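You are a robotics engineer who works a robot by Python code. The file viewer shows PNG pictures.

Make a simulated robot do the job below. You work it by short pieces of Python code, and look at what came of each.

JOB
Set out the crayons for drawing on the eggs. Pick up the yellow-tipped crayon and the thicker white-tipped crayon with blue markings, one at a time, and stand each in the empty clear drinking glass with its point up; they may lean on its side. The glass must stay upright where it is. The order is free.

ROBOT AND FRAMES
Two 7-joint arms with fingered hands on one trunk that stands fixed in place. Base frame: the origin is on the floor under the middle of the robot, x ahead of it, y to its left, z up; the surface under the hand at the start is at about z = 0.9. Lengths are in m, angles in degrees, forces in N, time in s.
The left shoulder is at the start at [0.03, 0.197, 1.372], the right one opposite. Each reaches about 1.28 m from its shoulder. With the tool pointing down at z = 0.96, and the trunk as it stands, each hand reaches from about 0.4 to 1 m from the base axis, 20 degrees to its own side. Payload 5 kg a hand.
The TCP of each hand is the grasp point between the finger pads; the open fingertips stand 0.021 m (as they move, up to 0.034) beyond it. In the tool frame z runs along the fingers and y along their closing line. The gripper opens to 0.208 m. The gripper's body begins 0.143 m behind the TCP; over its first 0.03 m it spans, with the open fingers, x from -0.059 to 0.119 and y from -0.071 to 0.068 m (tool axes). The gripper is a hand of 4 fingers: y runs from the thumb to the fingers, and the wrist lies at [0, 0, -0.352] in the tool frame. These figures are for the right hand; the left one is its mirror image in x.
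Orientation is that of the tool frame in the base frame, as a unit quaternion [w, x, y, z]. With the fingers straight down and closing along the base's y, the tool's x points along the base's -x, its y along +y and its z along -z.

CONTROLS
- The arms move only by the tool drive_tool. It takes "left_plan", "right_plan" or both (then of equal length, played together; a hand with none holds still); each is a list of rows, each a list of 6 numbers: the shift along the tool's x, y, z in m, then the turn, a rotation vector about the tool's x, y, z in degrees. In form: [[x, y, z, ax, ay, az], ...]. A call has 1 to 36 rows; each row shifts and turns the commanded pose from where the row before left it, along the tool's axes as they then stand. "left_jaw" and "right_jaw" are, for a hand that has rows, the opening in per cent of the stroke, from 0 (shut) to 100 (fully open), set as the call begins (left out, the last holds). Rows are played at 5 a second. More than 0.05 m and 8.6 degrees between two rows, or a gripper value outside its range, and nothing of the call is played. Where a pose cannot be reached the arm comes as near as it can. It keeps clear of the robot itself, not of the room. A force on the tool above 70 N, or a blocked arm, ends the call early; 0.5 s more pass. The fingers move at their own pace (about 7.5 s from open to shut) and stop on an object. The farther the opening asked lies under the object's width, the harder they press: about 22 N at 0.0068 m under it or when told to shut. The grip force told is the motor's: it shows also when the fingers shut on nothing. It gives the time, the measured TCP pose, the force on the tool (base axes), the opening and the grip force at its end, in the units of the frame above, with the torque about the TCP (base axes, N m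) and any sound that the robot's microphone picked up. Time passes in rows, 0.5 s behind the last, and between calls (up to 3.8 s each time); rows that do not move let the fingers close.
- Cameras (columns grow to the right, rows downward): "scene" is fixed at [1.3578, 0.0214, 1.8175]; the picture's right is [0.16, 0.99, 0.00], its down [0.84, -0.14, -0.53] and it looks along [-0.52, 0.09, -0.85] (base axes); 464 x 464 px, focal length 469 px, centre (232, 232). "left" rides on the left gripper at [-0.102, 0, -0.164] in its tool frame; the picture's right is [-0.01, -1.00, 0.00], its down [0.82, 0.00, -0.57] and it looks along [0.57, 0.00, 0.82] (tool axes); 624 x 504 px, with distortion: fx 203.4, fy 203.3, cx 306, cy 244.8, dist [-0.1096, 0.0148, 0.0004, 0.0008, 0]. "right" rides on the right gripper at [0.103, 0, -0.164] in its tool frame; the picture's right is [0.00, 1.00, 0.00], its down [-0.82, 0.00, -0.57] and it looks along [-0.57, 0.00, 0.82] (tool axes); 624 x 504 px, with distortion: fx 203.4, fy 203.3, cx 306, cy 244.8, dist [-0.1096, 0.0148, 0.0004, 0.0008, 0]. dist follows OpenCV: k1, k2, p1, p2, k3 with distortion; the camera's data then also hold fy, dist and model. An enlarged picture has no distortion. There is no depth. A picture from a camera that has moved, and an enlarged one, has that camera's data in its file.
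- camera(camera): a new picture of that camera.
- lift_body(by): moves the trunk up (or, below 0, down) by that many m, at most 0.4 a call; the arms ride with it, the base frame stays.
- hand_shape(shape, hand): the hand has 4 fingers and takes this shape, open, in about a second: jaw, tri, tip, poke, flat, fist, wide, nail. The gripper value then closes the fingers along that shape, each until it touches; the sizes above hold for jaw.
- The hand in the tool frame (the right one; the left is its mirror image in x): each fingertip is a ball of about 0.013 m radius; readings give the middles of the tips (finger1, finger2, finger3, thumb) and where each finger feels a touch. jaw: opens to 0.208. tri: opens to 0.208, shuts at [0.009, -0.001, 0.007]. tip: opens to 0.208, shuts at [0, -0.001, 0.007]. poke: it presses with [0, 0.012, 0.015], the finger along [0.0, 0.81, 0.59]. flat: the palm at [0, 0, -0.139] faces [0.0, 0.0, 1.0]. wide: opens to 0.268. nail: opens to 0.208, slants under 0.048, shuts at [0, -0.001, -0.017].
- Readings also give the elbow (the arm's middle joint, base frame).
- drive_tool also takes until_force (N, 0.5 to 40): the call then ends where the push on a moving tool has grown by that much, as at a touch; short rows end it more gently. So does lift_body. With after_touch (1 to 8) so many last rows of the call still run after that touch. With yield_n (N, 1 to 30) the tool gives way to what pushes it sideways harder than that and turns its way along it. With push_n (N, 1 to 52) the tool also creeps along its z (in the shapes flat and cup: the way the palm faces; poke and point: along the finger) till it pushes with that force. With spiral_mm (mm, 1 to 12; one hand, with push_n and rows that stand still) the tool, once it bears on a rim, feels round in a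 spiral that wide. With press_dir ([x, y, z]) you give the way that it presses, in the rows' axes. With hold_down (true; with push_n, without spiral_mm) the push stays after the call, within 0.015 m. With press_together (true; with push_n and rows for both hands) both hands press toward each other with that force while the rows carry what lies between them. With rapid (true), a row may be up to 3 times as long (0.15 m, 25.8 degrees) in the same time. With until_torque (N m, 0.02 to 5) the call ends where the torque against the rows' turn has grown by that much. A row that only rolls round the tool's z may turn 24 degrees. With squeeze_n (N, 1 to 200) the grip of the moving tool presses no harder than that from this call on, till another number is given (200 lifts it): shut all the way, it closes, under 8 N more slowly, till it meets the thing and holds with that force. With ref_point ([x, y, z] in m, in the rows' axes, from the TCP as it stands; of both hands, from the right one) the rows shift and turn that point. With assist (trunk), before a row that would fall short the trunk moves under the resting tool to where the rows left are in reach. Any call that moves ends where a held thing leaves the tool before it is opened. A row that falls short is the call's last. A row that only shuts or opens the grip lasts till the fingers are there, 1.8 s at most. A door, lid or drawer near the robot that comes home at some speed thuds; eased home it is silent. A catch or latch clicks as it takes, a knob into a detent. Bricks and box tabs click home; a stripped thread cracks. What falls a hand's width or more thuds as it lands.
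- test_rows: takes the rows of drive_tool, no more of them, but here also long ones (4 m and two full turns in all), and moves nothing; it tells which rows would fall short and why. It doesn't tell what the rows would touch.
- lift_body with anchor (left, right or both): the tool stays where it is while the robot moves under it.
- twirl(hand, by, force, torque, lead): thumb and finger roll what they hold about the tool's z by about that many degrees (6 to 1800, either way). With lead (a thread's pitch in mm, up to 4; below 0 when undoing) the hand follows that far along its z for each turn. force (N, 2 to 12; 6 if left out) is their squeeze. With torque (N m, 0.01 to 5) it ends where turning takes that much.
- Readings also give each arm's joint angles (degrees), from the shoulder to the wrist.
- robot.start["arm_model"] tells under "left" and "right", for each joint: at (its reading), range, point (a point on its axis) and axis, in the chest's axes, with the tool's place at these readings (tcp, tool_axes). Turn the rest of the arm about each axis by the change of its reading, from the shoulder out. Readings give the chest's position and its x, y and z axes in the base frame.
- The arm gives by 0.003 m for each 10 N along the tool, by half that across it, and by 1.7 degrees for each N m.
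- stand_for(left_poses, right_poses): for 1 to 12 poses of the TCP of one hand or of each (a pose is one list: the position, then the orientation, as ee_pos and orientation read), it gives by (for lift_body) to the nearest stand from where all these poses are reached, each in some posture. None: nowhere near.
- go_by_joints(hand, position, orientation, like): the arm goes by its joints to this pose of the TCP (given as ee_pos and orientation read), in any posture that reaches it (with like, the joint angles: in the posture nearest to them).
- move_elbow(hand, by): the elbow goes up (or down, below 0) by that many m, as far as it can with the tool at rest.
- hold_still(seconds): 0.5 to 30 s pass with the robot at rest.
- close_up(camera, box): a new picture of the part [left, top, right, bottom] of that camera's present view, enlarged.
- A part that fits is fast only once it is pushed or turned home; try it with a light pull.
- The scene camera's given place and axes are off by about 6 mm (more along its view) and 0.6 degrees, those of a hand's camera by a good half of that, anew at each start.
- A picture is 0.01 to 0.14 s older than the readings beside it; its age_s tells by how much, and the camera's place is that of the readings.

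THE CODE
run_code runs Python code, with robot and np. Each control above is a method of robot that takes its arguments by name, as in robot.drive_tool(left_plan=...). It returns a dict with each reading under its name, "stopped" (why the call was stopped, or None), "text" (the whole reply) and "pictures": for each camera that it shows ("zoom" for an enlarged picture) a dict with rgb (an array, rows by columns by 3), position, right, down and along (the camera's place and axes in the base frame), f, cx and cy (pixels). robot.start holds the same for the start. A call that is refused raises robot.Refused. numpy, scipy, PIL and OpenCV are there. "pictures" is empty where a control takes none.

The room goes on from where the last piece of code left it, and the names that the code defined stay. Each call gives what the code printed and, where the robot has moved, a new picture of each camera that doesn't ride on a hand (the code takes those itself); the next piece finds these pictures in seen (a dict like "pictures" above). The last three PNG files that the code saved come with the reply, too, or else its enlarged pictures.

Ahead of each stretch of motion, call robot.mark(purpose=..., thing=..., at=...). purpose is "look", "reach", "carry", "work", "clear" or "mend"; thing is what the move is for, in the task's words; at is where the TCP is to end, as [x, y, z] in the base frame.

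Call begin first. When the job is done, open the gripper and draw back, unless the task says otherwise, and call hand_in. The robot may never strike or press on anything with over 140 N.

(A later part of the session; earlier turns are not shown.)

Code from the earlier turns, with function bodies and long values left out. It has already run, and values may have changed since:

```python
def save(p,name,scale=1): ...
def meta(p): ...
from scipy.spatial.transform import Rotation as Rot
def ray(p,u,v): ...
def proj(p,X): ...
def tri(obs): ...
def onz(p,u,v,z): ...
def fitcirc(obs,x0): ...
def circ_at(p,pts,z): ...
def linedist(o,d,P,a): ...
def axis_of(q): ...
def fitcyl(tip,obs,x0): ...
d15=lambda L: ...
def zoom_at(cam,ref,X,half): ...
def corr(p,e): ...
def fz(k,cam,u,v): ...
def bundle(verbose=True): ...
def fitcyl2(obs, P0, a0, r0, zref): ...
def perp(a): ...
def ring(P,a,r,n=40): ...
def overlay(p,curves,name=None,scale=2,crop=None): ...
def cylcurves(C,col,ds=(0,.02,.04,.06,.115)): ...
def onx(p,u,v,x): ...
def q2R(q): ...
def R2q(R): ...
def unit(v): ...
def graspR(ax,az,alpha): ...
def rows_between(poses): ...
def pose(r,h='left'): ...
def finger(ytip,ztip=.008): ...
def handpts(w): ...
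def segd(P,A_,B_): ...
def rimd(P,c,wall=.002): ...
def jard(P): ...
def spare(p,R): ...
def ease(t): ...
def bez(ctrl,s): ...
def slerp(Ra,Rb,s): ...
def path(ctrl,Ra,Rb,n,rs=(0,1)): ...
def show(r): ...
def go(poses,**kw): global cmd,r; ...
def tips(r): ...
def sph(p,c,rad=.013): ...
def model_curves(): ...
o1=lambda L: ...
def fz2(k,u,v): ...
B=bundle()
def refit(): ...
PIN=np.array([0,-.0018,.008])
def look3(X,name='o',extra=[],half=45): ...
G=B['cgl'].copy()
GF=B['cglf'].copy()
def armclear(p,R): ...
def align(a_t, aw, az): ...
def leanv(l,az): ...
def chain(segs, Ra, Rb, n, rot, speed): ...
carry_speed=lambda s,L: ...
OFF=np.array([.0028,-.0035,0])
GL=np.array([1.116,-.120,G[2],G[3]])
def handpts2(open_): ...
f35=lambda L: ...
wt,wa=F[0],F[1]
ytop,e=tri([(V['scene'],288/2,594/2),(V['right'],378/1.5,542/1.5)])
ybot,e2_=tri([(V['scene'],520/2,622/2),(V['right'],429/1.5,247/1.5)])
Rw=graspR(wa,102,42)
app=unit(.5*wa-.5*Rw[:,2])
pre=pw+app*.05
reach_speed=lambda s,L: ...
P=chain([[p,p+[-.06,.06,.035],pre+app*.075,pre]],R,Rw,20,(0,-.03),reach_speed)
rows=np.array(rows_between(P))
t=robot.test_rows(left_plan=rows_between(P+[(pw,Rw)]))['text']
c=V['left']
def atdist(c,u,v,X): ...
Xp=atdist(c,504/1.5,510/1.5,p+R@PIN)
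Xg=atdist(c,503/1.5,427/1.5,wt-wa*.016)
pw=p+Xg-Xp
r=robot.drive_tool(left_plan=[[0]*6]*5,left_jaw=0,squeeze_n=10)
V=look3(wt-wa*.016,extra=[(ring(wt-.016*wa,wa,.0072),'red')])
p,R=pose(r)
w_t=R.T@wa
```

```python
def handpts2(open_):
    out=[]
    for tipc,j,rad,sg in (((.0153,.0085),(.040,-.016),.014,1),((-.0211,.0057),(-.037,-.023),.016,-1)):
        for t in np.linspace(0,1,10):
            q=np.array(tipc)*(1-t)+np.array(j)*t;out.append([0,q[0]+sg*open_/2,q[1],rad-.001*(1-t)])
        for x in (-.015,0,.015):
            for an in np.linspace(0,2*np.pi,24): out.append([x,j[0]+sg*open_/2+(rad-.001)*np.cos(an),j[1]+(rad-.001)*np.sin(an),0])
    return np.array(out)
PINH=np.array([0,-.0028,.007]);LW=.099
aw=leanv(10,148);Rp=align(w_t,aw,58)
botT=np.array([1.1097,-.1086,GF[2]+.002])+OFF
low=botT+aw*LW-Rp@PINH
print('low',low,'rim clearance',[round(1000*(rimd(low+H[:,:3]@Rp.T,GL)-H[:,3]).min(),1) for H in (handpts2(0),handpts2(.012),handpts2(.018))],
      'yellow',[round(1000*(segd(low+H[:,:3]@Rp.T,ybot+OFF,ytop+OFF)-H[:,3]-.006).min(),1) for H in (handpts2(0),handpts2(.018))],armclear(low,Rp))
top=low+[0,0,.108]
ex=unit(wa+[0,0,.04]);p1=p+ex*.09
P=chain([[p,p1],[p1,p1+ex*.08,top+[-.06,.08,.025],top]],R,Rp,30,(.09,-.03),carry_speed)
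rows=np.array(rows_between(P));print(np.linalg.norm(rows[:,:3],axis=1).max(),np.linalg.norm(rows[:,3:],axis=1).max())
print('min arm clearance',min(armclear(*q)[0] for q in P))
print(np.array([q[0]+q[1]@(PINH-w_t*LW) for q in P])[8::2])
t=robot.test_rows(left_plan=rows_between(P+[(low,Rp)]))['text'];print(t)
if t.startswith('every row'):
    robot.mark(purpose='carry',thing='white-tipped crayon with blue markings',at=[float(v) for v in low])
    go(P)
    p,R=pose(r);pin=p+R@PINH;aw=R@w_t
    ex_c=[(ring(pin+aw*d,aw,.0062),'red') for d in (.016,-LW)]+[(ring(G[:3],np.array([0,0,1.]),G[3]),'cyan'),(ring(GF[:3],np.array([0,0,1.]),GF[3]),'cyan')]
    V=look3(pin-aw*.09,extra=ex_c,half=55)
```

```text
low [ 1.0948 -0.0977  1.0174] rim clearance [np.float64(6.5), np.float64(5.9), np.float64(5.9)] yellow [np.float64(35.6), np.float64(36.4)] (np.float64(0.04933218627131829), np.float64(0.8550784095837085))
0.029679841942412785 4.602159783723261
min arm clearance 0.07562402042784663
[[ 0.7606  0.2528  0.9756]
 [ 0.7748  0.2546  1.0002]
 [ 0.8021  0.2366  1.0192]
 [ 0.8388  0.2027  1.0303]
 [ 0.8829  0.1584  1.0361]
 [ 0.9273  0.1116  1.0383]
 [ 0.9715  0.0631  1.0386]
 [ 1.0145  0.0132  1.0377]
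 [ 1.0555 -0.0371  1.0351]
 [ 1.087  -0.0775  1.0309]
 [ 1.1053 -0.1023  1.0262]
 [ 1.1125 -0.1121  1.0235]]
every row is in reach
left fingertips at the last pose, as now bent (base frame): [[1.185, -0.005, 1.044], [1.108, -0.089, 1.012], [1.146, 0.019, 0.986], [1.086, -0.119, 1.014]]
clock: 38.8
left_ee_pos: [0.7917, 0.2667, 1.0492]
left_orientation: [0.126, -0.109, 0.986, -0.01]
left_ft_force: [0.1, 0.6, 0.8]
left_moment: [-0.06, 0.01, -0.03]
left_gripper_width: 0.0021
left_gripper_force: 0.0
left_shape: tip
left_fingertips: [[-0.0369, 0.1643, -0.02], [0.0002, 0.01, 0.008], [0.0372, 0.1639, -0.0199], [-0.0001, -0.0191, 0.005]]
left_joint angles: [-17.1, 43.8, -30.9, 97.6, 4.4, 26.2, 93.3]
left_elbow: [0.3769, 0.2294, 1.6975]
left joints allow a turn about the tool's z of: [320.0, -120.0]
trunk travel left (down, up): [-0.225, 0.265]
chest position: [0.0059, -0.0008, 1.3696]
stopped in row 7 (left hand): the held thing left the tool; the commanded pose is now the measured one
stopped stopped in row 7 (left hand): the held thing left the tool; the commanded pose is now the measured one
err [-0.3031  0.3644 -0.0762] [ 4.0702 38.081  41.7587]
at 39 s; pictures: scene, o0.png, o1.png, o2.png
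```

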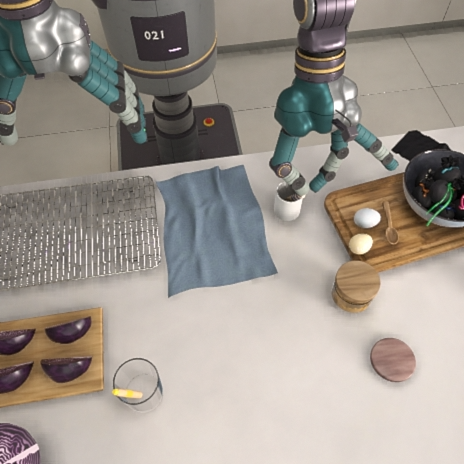

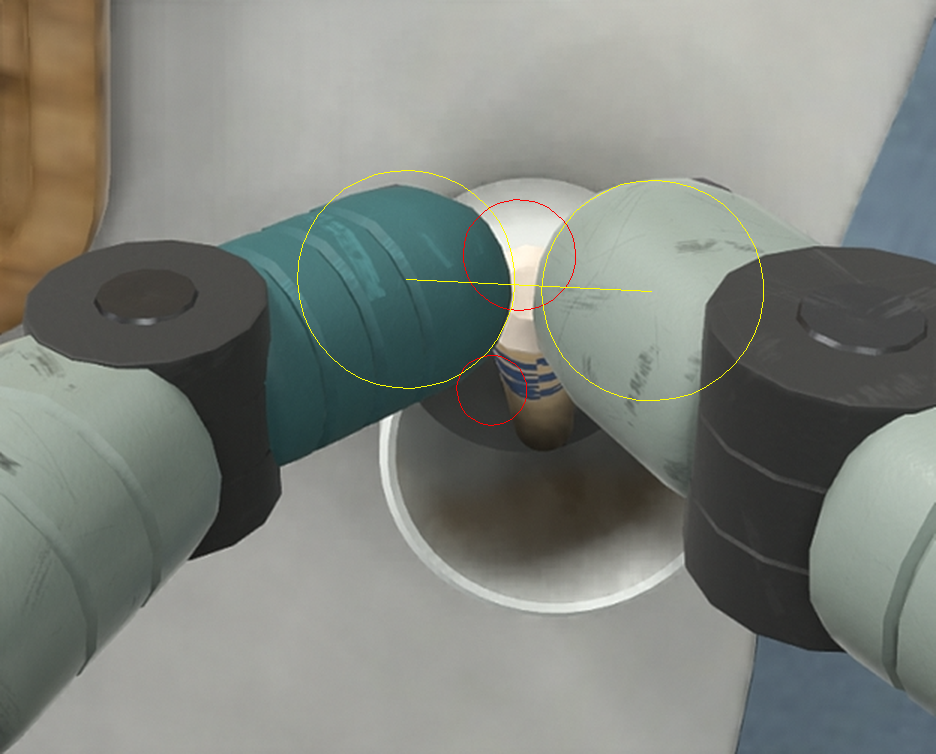

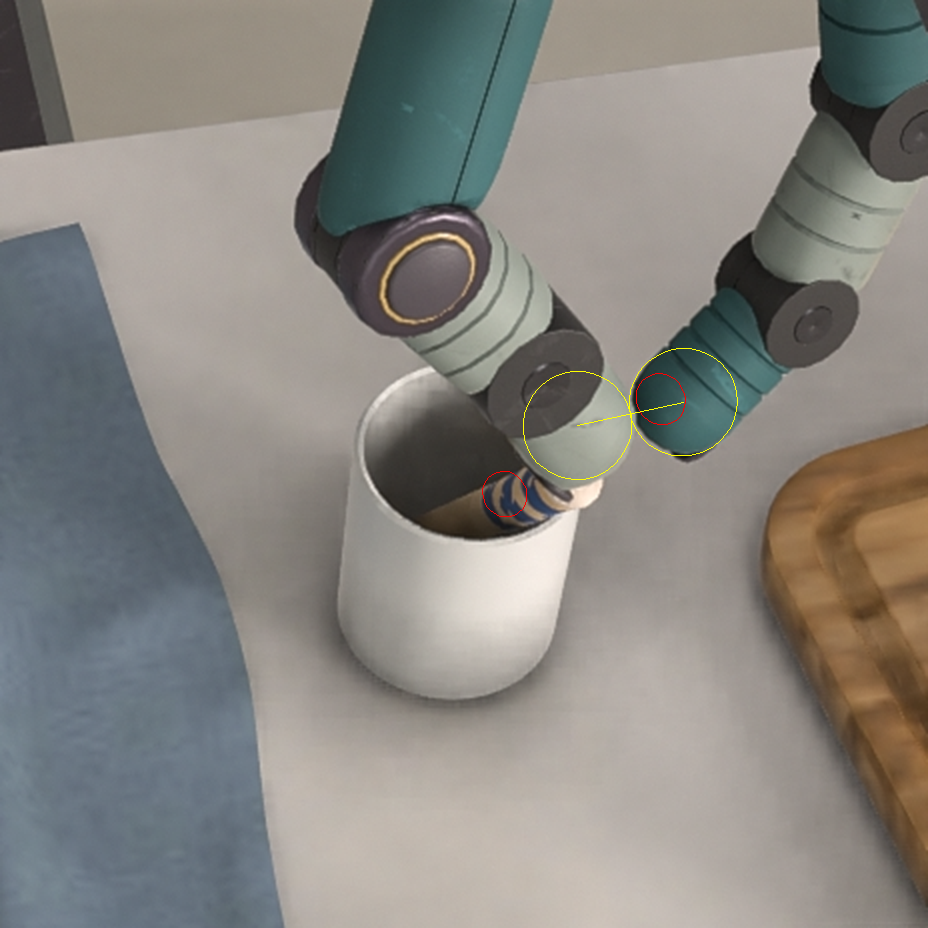

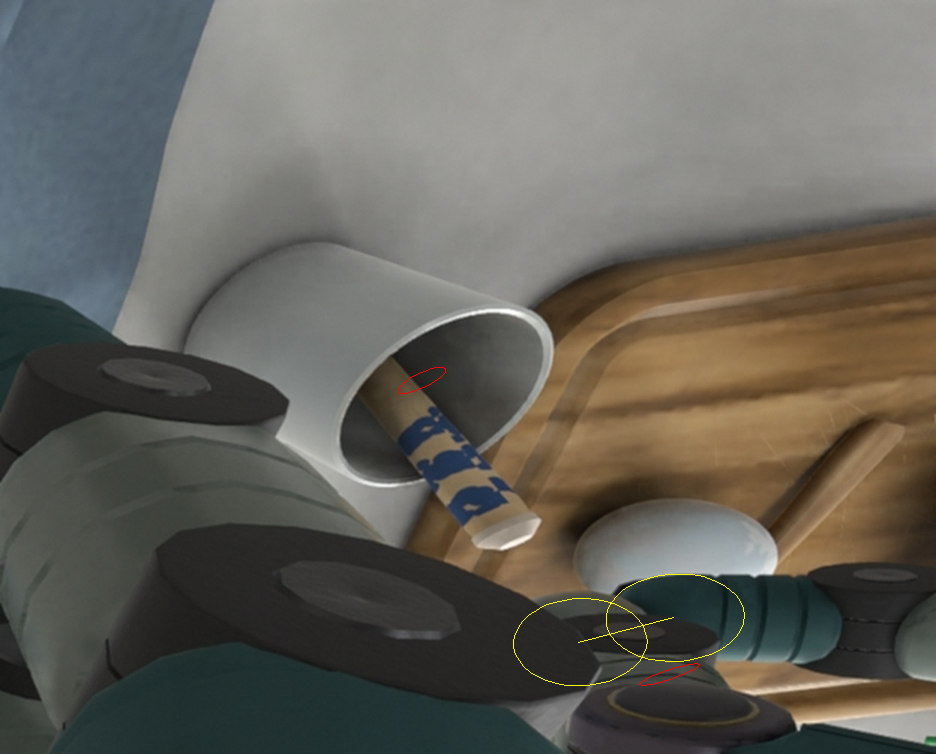

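```python
cvs=[(ring(B['ccup'][:3],np.array([0,0,1.]),B['ccup'][3]),'cyan')]
s4=robot.close_up(camera='scene',box=[250,162,330,242])['pictures']['zoom'];cs4=corr(s4,B['scene'])
r4=robot.close_up(camera='right',box=[455,168,535,233])['pictures']['zoom'];cr4=corr(r4,B['right'])
f=robot.camera(camera='left')['pictures']['left'];cl4=corr(zoom_at('left',f,wt-wa*.03,40),B['left'])
overlay(cs4,cvs,'o1.png',3.5,(110,90,370,350));overlay(cr4,cvs,'o2.png',1.5);overlay(cl4,cvs,'o0.png',1.5)
```

```text
at 39 s; pictures: o1.png, o2.png, o0.png
```

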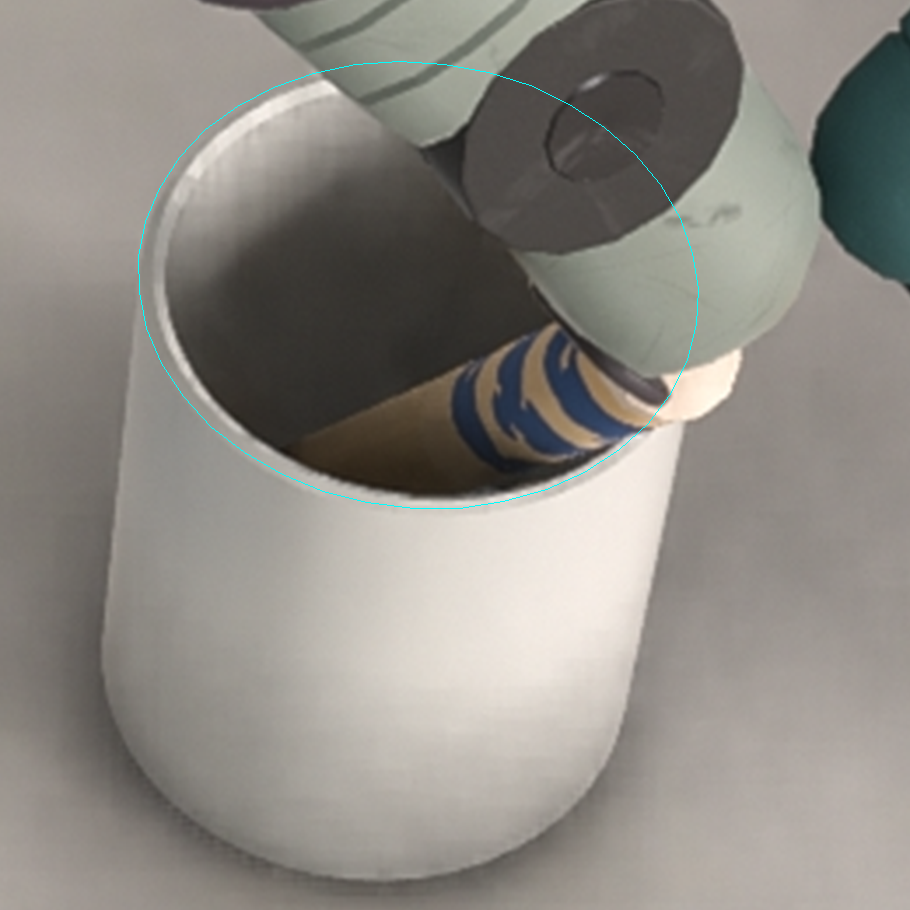

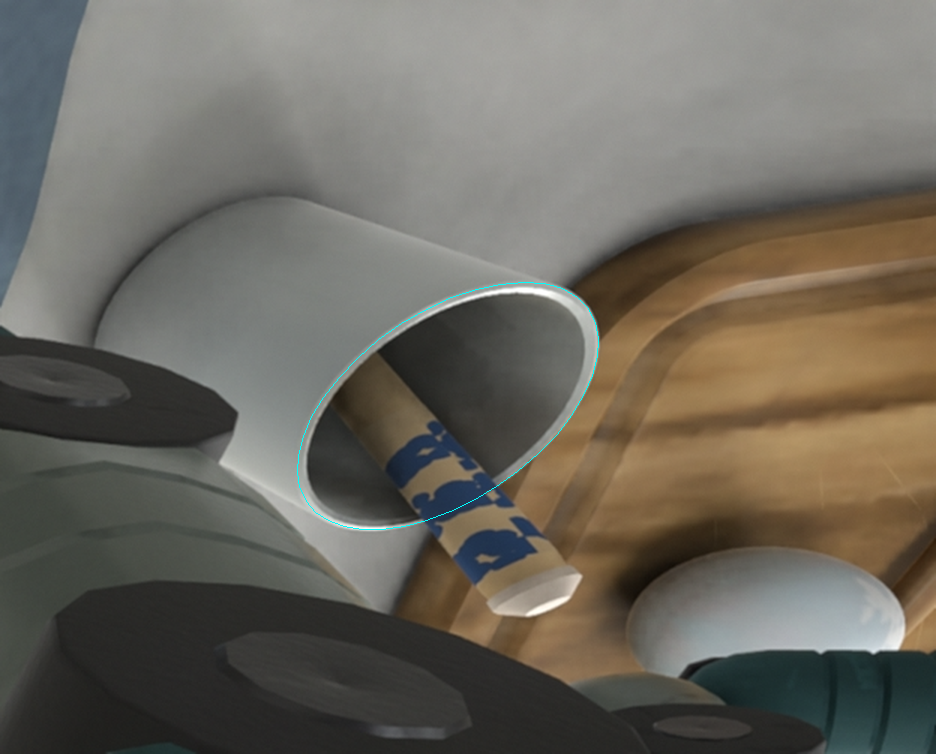

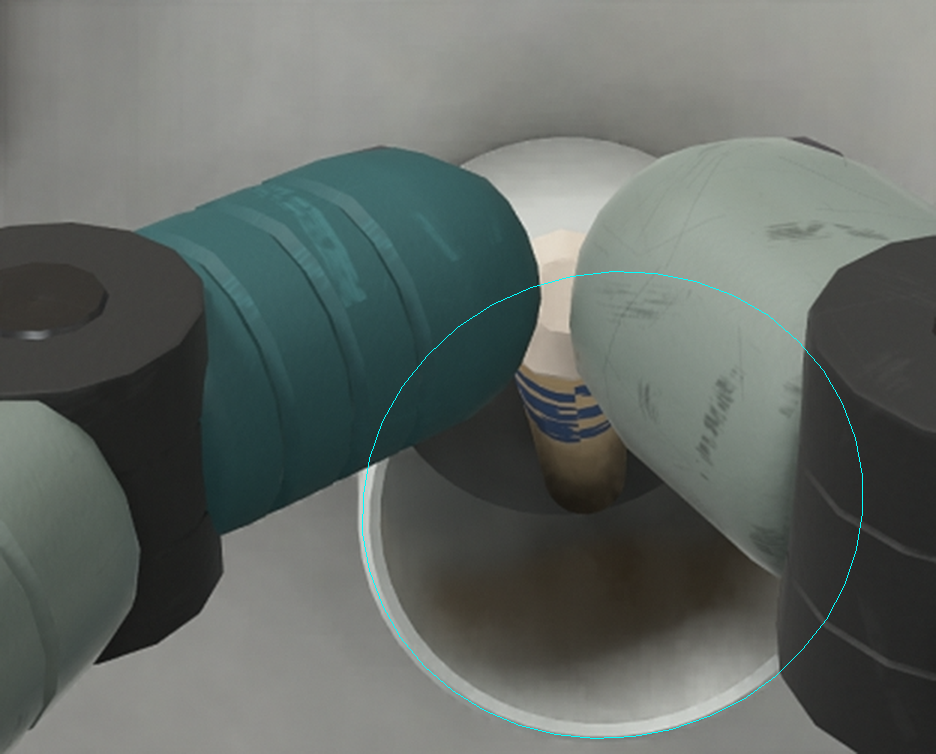

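```python
wt,e=tri([(cl4,557/1.5,297/1.5),(cr4,549/1.5,606/1.5)]);print(wt,e)
F=fitcyl2([(cs4,f35([(310,437),(400,395),(470,362),(540,330)]),f35([(520,473),(580,458),(645,432)])),(cr4,d15([(335,403),(388,472),(477,585)]),d15([(380,353),(438,421),(535,527)])),(cl4,d15([(517,385),(532,440),(545,480)]),d15([(626,462)]))],wt,[.5,.15],.007,wt[2]);print(F)
wa=F[1];wt=(wt+F[0])/2
print('tilt',np.degrees(np.arccos(wa[2])),'az',np.degrees(np.arctan2(wa[1],wa[0])),'bottom',wt-wa*(wt[2]-.908)/wa[2]-np.r_[B['ccup'][:2],0],(wt[2]-.908)/wa[2])
p,R=pose(r);print('axis in tool',R.T@wa)
for dep in (.016,.019,.021):
    Rw=graspR(wa,102,42);pw=wt-wa*dep-Rw@PINH
    print(dep,[round(1000*(rimd(pw+H[:,:3]@Rw.T,B['ccup'])-H[:,3]).min(),1) for H in (handpts2(0.001),handpts2(.022))],np.degrees(Rot.from_matrix(R.T@Rw).as_rotvec()))
```

```text
[0.7836 0.2568 1.0066] [array([ 0.0005, -0.0003, -0.0001]), array([-0.0005,  0.0003,  0.0001])]
(array([0.7845, 0.2574, 1.0066]), array([0.4688, 0.2227, 0.8548]), np.float64(0.006603350591709715), array([-0.5, -0. ,  0.4,  0.6,  0.2, -0.6, -0.4,  1. ,  0.2, -0.7,  0.1,
       -0.2,  0.3, -0.1, -0.2, -0.6,  0.2]))
tilt 31.263588031204485 az 25.407908147831193 bottom [-0.0191 -0.0077  0.908 ] 0.11537263214054681
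axis in tool [-0.7017  0.0774 -0.7083]
0.016 [np.float64(4.2), np.float64(8.4)] [ 5.2362  2.6179 -0.9226]
0.019 [np.float64(1.3), np.float64(6.0)] [ 5.2362  2.6179 -0.9226]
0.021 [np.float64(-0.6), np.float64(4.4)] [ 5.2362  2.6179 -0.9226]
at 39 s; pictures: none, as the robot has not moved
```

```python
PINW=np.array([.0006,-.003,.0066])
for az in (100,105,110,115,120):
    Rw=graspR(wa,az,42);pw=wt-wa*.016-Rw@PINW
    print(az,[round(1000*(rimd(pw+H[:,:3]@Rw.T,B['ccup'])-H[:,3]).min(),1) for H in (handpts2(0.001),handpts2(.022))],np.round(spare(pw,Rw),3))
Rw=graspR(wa,108,42);pw=wt-wa*.016-Rw@PINW
P=[(p,R)]+path([p,pw],R,Rw,10)
# clearance of the opening fingers to the crayon on the way (fingers open 0.028 m/s)
print([round(1000*(segd(q[0]+handpts2(min(-.008+.028*.2*i,.021))[:,:3]@q[1].T,wt-wa*.005,wt-wa*.1)-handpts2(0)[:,3]-.008).min(),1) for i,q in enumerate(P)])
robot.mark(purpose='mend',thing='white-tipped crayon with blue markings',at=[float(v) for v in pw])
go(P,left_jaw=15,until_force=5)
V=look3(wt-wa*.016,extra=[(ring(wt-.016*wa,wa,.0072),'red')])
```

```text
100 [np.float64(4.2), np.float64(8.8)] [0.022 0.158]
105 [np.float64(4.4), np.float64(8.5)] [0.036 0.171]
110 [np.float64(4.6), np.float64(7.8)] [0.051 0.183]
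115 [np.float64(4.9), np.float64(7.4)] [0.065 0.195]
120 [np.float64(4.4), np.float64(7.1)] [0.079 0.206]
[np.float64(22.1), np.float64(22.9), np.float64(22.5), np.float64(20.2), np.float64(16.9), np.float64(13.7), np.float64(9.7), np.float64(6.8), np.float64(5.6), np.float64(5.6), np.float64(5.6), np.float64(5.6)]
clock: 42.4
left_ee_pos: [0.7739, 0.2544, 0.9994]
left_orientation: [0.102, -0.16, 0.981, -0.024]
left_ft_force: [0.2, -0.1, 0.6]
left_moment: [-0.02, 0.0, -0.03]
left_gripper_width: 0.031
left_gripper_force: 0.0
left_shape: tip
left_fingertips: [[-0.0369, 0.1643, -0.02], [0.0004, 0.0277, 0.0077], [0.0372, 0.1639, -0.0199], [0.0003, -0.0306, 0.0056]]
left_joint angles: [-15.3, 47.4, -29.8, 98.1, 8.2, 24.7, 96.1]
left_elbow: [0.3979, 0.2225, 1.679]
left joints allow a turn about the tool's z of: [320.0, -120.0]
trunk travel left (down, up): [-0.225, 0.265]
chest position: [0.006, -0.001, 1.3695]
stopped None
err [-0.0009 -0.0022  0.0001] [-0.0607 -0.1425  0.0891]
at 42 s; pictures: scene, o0.png, o1.png, o2.png
```

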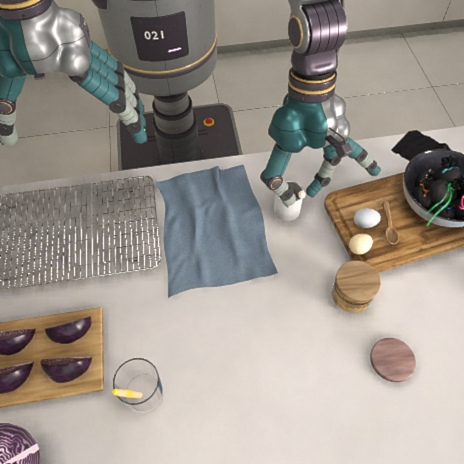

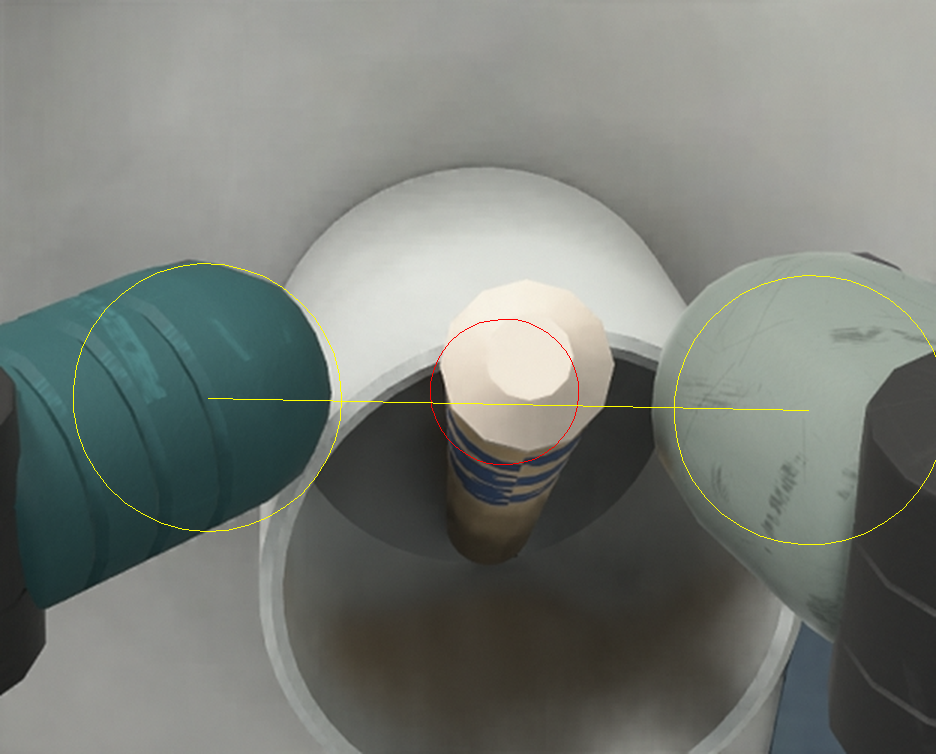

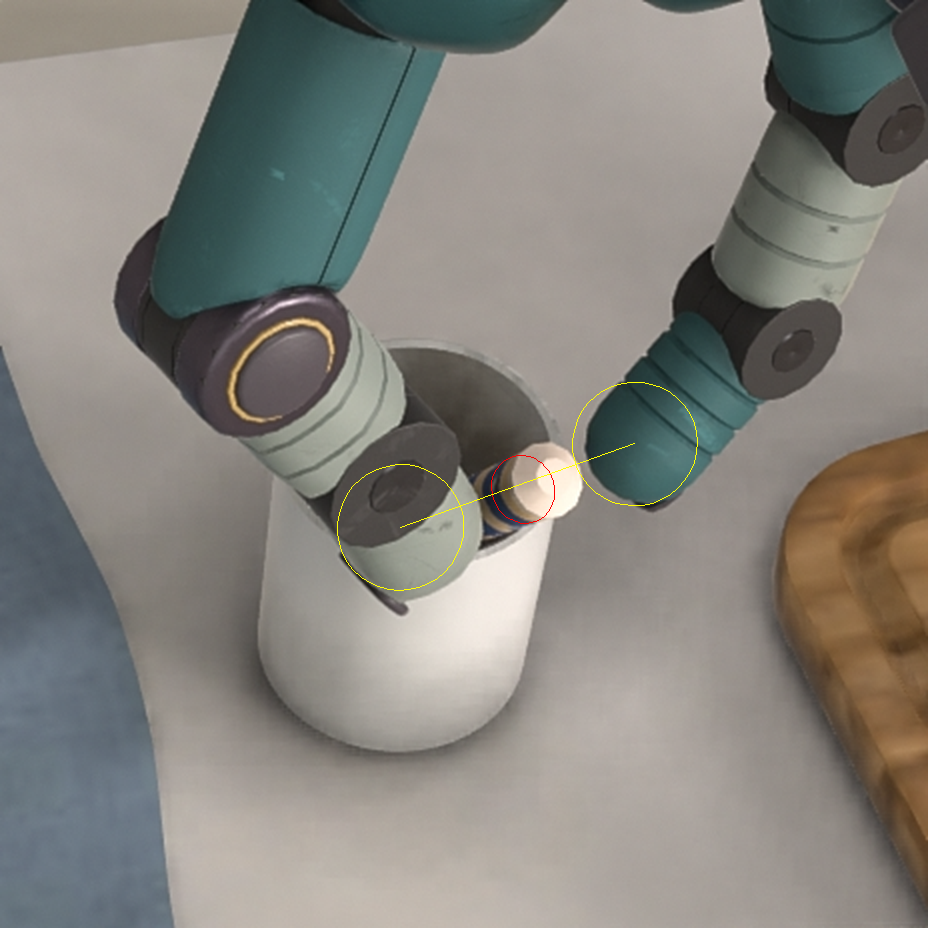

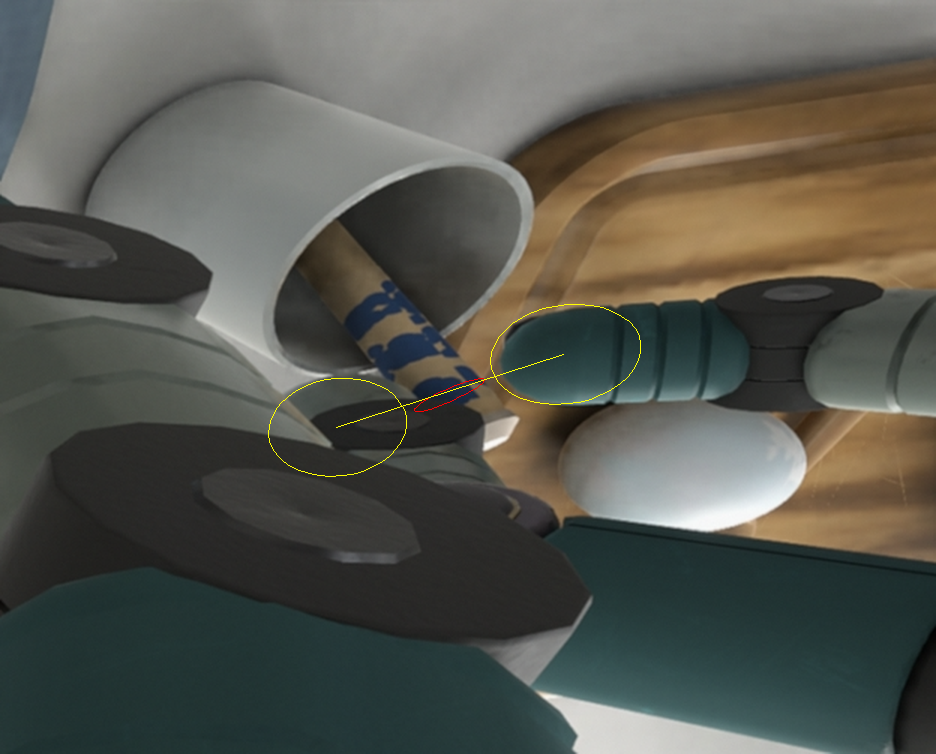

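```python
r=robot.drive_tool(left_plan=[[-.0007,-.0005,.0008,0,0,0]]+[[0]*6]*5,left_jaw=0,squeeze_n=10);show(r)
V=look3(wt-wa*.016,extra=[])
p,R=pose(r);w_t=R.T@wa;print(w_t)
```

```text
clock: 44.1
left_ee_pos: [0.7765, 0.2562, 0.9984]
left_orientation: [0.102, -0.16, 0.982, -0.024]
left_ft_force: [0.2, 0.7, 0.7]
left_mean force: [0.01, 0.32, 0.04]
left_moment: [-0.01, -0.01, 0.01]
left_gripper_width: 0.012
left_gripper_force: 10.1
left_shape: tip
left_fingertips: [[-0.0369, 0.1473, -0.0055], [0.0002, 0.0176, 0.008], [0.0368, 0.147, -0.0058], [0.0004, -0.0202, 0.005]]
left_touch: [-, [0.0006, 0.0068, 0.0062], -, [-0.0003, -0.0081, 0.0041]]
left_joint angles: [-15.2, 47.5, -29.7, 97.8, 8.3, 24.7, 96.0]
left_elbow: [0.3988, 0.2248, 1.6758]
left joints allow a turn about the tool's z of: [320.0, -120.0]
trunk travel left (down, up): [-0.225, 0.265]
chest position: [0.0061, -0.0008, 1.3695]
stopped None
[-0.6706 -0.002  -0.7418]
at 44 s; pictures: scene, o0.png, o1.png, o2.png
```

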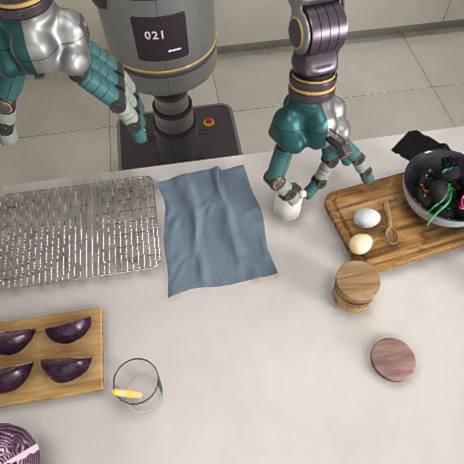

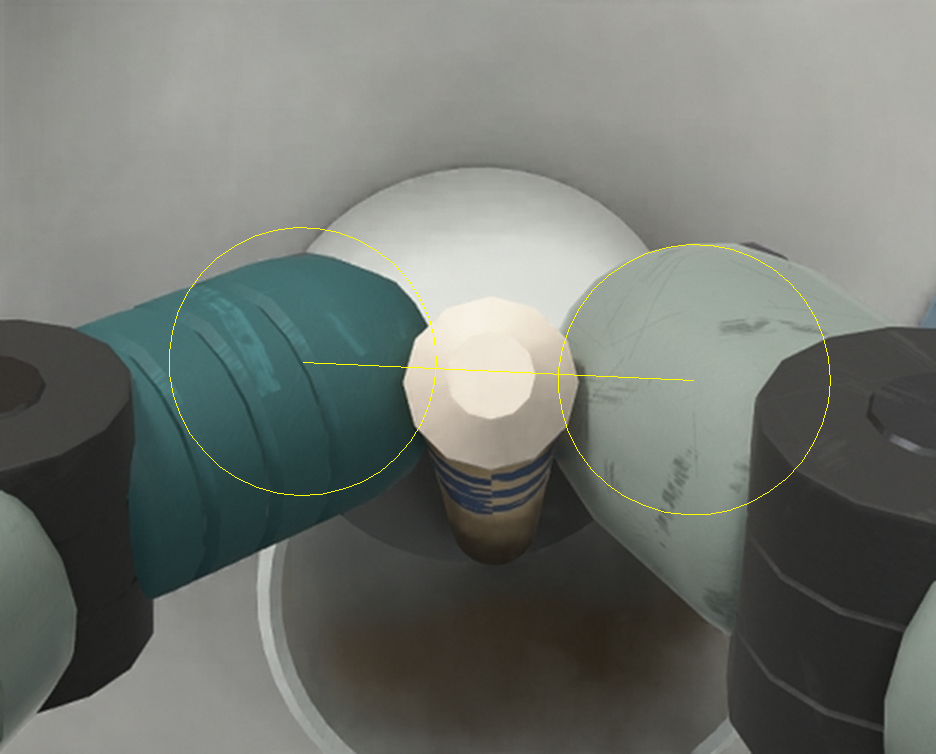

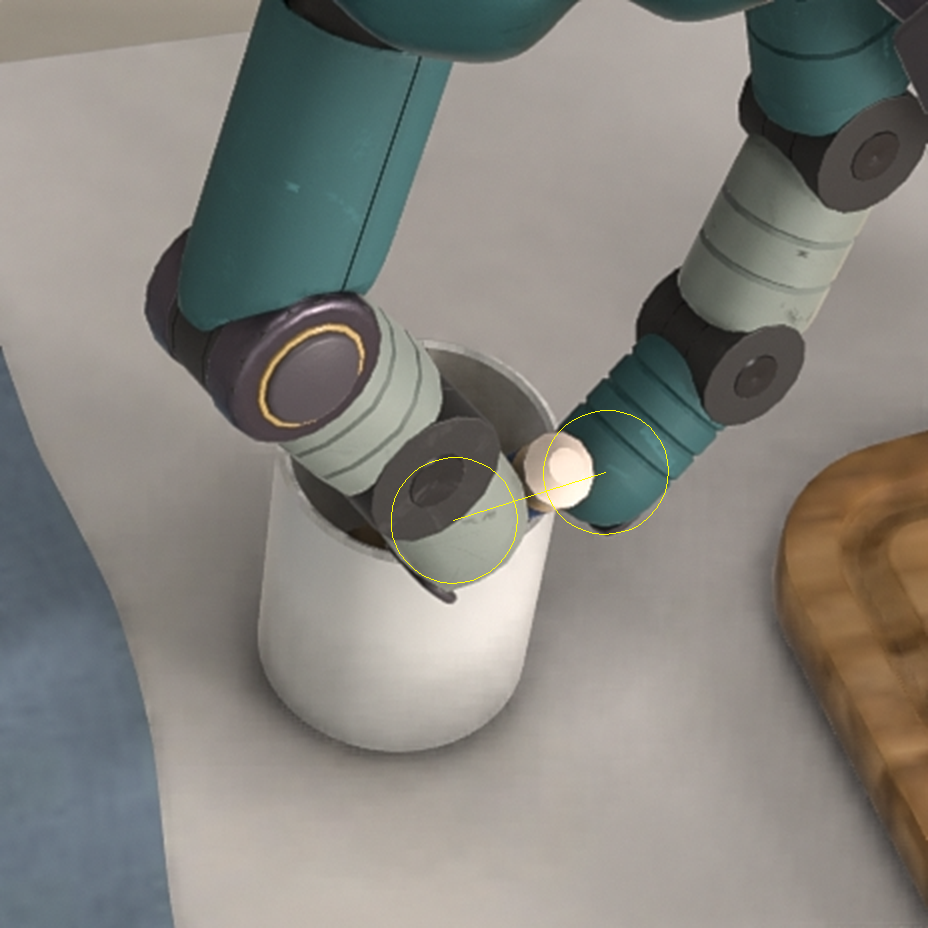

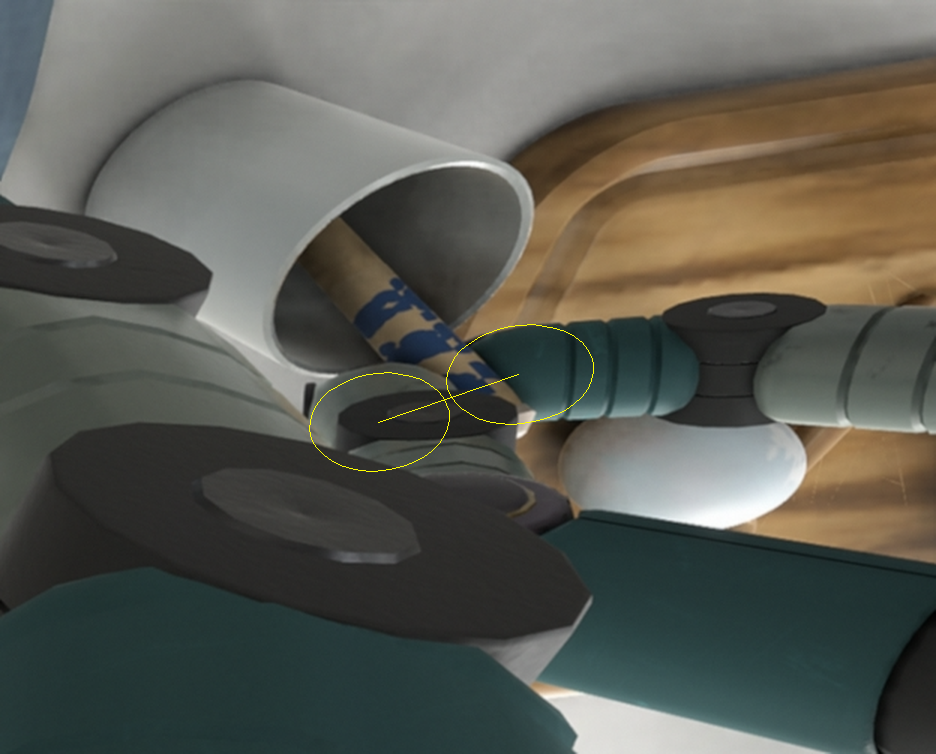

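```python
wa=unit(wa+R@np.array([.75,0,-.66])*.012+R[:,1]*.03);w_t=R.T@wa
ex=unit(wa+[0,0,.12]);p1=p+ex*.06
robot.mark(purpose='carry',thing='white-tipped crayon with blue markings',at=[float(v) for v in low])
go(path([p,p1],R,R,8))
p,R=pose(r)
V=look3(p+R@PINW,extra=[])
```

```text
clock: 46.2
left_ee_pos: [0.8006, 0.2693, 1.0527]
left_orientation: [0.102, -0.16, 0.982, -0.024]
left_ft_force: [0.0, -0.5, 0.0]
left_moment: [0.04, 0.0, 0.03]
left_gripper_width: 0.0119
left_gripper_force: 10.1
left_shape: tip
left_fingertips: [[-0.0363, 0.1247, 0.0048], [0.0002, 0.0176, 0.008], [0.037, 0.1249, 0.0067], [-0.0001, -0.0212, 0.0052]]
left_touch: [-, [0.0012, 0.0068, 0.0056], -, [0.0001, -0.0079, 0.005]]
left_joint angles: [-16.2, 45.3, -31.3, 93.1, 7.5, 31.8, 96.2]
left_elbow: [0.3869, 0.2287, 1.6924]
left joints allow a turn about the tool's z of: [320.0, -110.0]
trunk travel left (down, up): [-0.225, 0.265]
chest position: [0.0062, -0.0007, 1.3695]
stopped None
err [-0.0003 -0.0004  0.0012] [0. 0. 0.]
at 46 s; pictures: scene, o0.png, o1.png, o2.png
```

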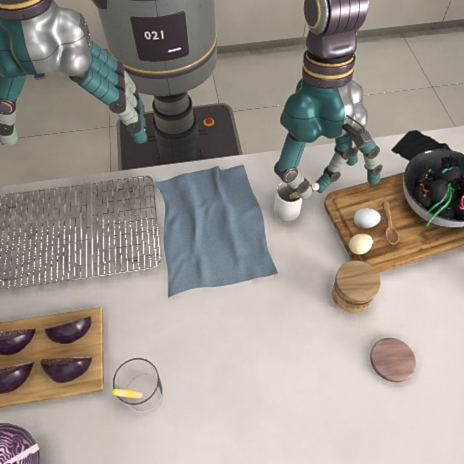

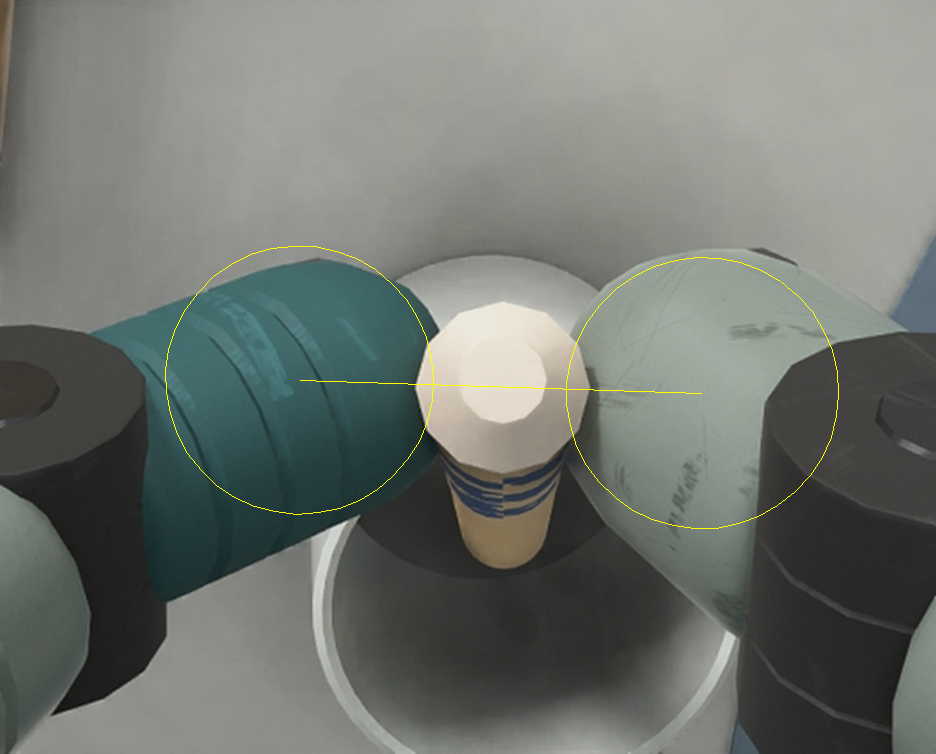

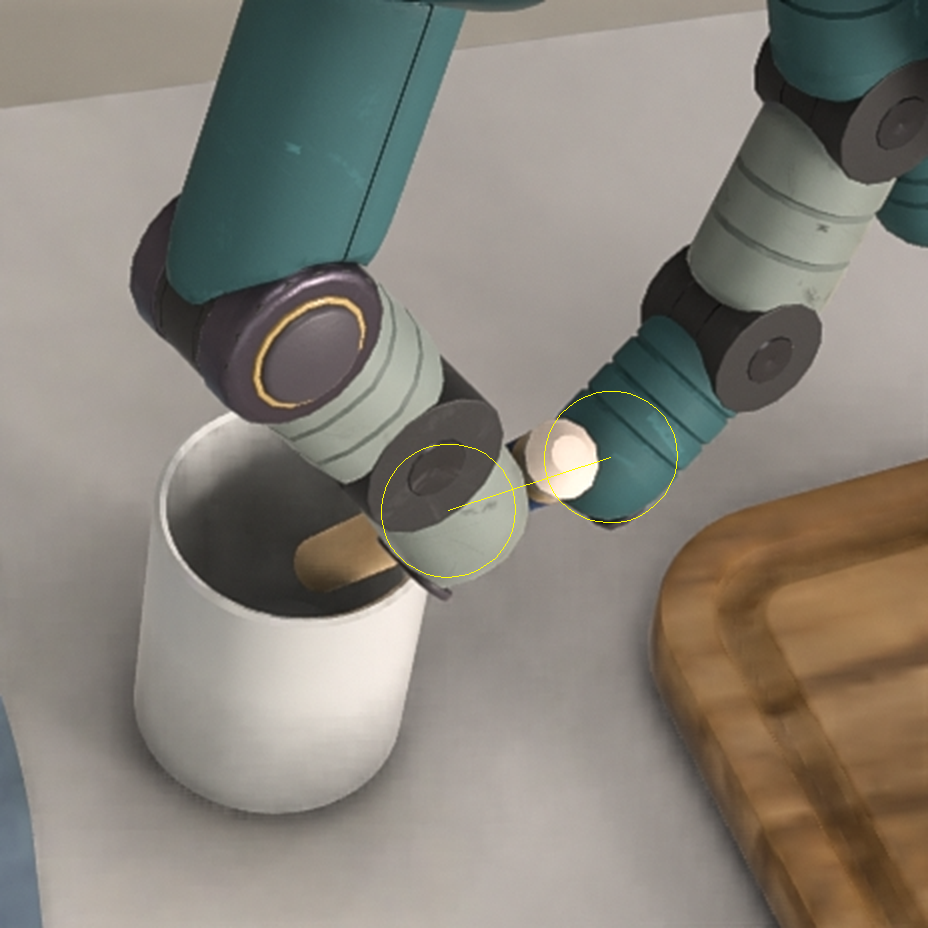

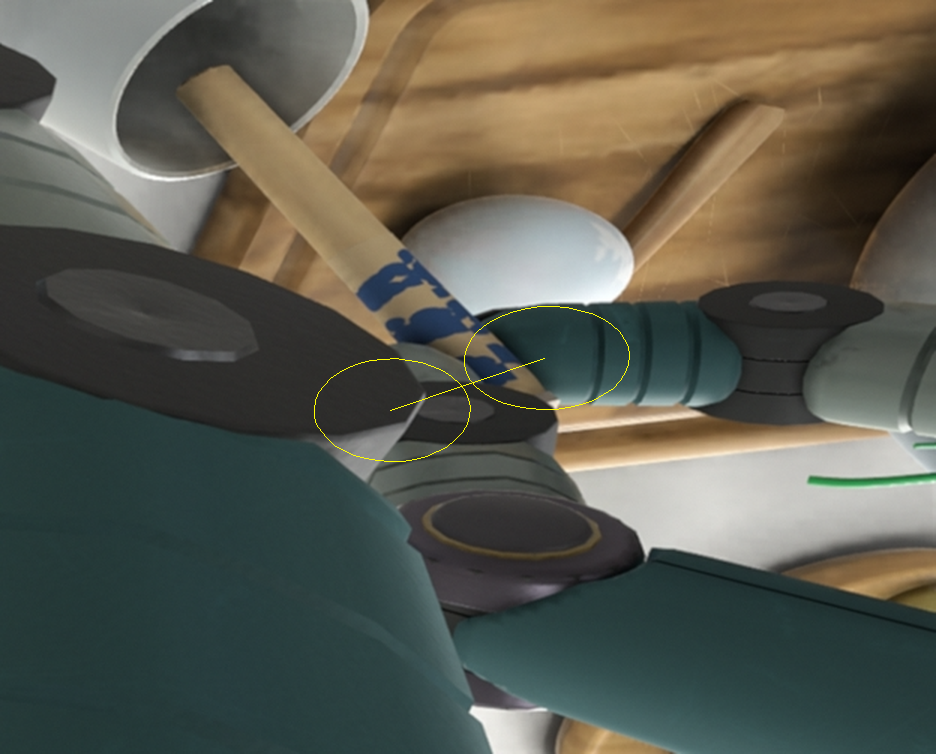

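```python
bot,e=tri([(V['scene'],322/2,563/2),(V['right'],203/1.5,81/1.5)]);print(bot,e)
PINH=np.array([.001,-.0012,.006]);print('len below pinch',np.linalg.norm(p+R@PINH-bot),R.T@unit(p+R@PINH-bot),w_t)
w_t=unit([w_t[0],0.0,w_t[2]]);LW=.097
aw=leanv(10,148);Rp=align(w_t,aw,58)
low=botT+aw*LW-Rp@PINH;top=low+[0,0,.106]
ex=unit(wa+[0,0,.4]);p1=p+ex*.025
sp=lambda s,L:np.minimum(np.minimum(np.sqrt(2*.13*s),.18),np.sqrt(2*.16*(L-s)))+.003
P=chain([[p,p1],[p1,p1+ex*.08,top+[-.06,.08,.025],top]],R,Rp,24,(.03,-.02),sp)
rows=np.array(rows_between(P));print(np.linalg.norm(rows[:,:3],axis=1).max(),np.linalg.norm(rows[:,3:],axis=1).max())
BB=np.array([q[0]+q[1]@(PINH-w_t*LW) for q in P]);print('end to cup rim',rimd(BB,B['ccup']).min(),'to glass rim',rimd(BB,GL).min())
t=robot.test_rows(left_plan=rows_between(P+[(low,Rp)]))['text'];print(t)
if t.startswith('every row') and rimd(BB,B['ccup']).min()>.012:
    robot.mark(purpose='carry',thing='white-tipped crayon with blue markings',at=[float(v) for v in low])
    go(P)
    p,R=pose(r);pin=p+R@PINH;aw=R@w_t
    ex_c=[(ring(pin+aw*d,aw,.0062),'red') for d in (-LW,)]+[(ring(G[:3],np.array([0,0,1.]),G[3]),'cyan'),(ring(GF[:3],np.array([0,0,1.]),GF[3]),'cyan')]
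    V=look3(pin-aw*.09,extra=ex_c,half=55)
```

```text
[0.7553 0.2448 0.962 ] [array([ 0.0002, -0.0002, -0.0002]), array([-0.0002,  0.0002,  0.0002])]
len below pinch 0.09913982572555749 [-0.669   0.0082 -0.7433] [-0.6614  0.028  -0.7495]
0.029866137206402944 4.972492642912057
end to cup rim 0.012796362994687034 to glass rim 0.033499532446922005
every row is in reach
left fingertips at the last pose, as now bent (base frame): [[1.184, -0.008, 1.04], [1.109, -0.089, 1.01], [1.145, 0.016, 0.982], [1.087, -0.12, 1.012]]
clock: 52.0
left_ee_pos: [1.0948, -0.1007, 1.1211]
left_orientation: [0.414, 0.25, 0.867, -0.12]
left_ft_force: [1.1, -0.5, -0.5]
left_moment: [0.03, 0.03, 0.04]
left_gripper_width: 0.011
left_gripper_force: 10.8
left_shape: tip
left_fingertips: [[-0.037, 0.1236, 0.0054], [0.0002, 0.0176, 0.008], [0.0367, 0.1241, 0.0058], [0.0002, -0.0199, 0.0048]]
left_touch: [-, [0.0012, 0.0071, 0.0073], -, [0.0005, -0.0077, 0.0053]]
left_joint angles: [-6.2, 66.4, 6.2, 60.1, 0.5, 10.5, 55.9]
left_elbow: [0.4818, 0.2007, 1.532]
left joints allow a turn about the tool's z of: [270.0, -160.0]
trunk travel left (down, up): [-0.225, 0.265]
chest position: [0.006, -0.001, 1.3695]
stopped None
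err [-0.0006 -0.0007 -0.0005] [ 0.1374  0.3354 -0.1997]
at 52 s; pictures: scene, o0.png, o1.png, o2.png
```

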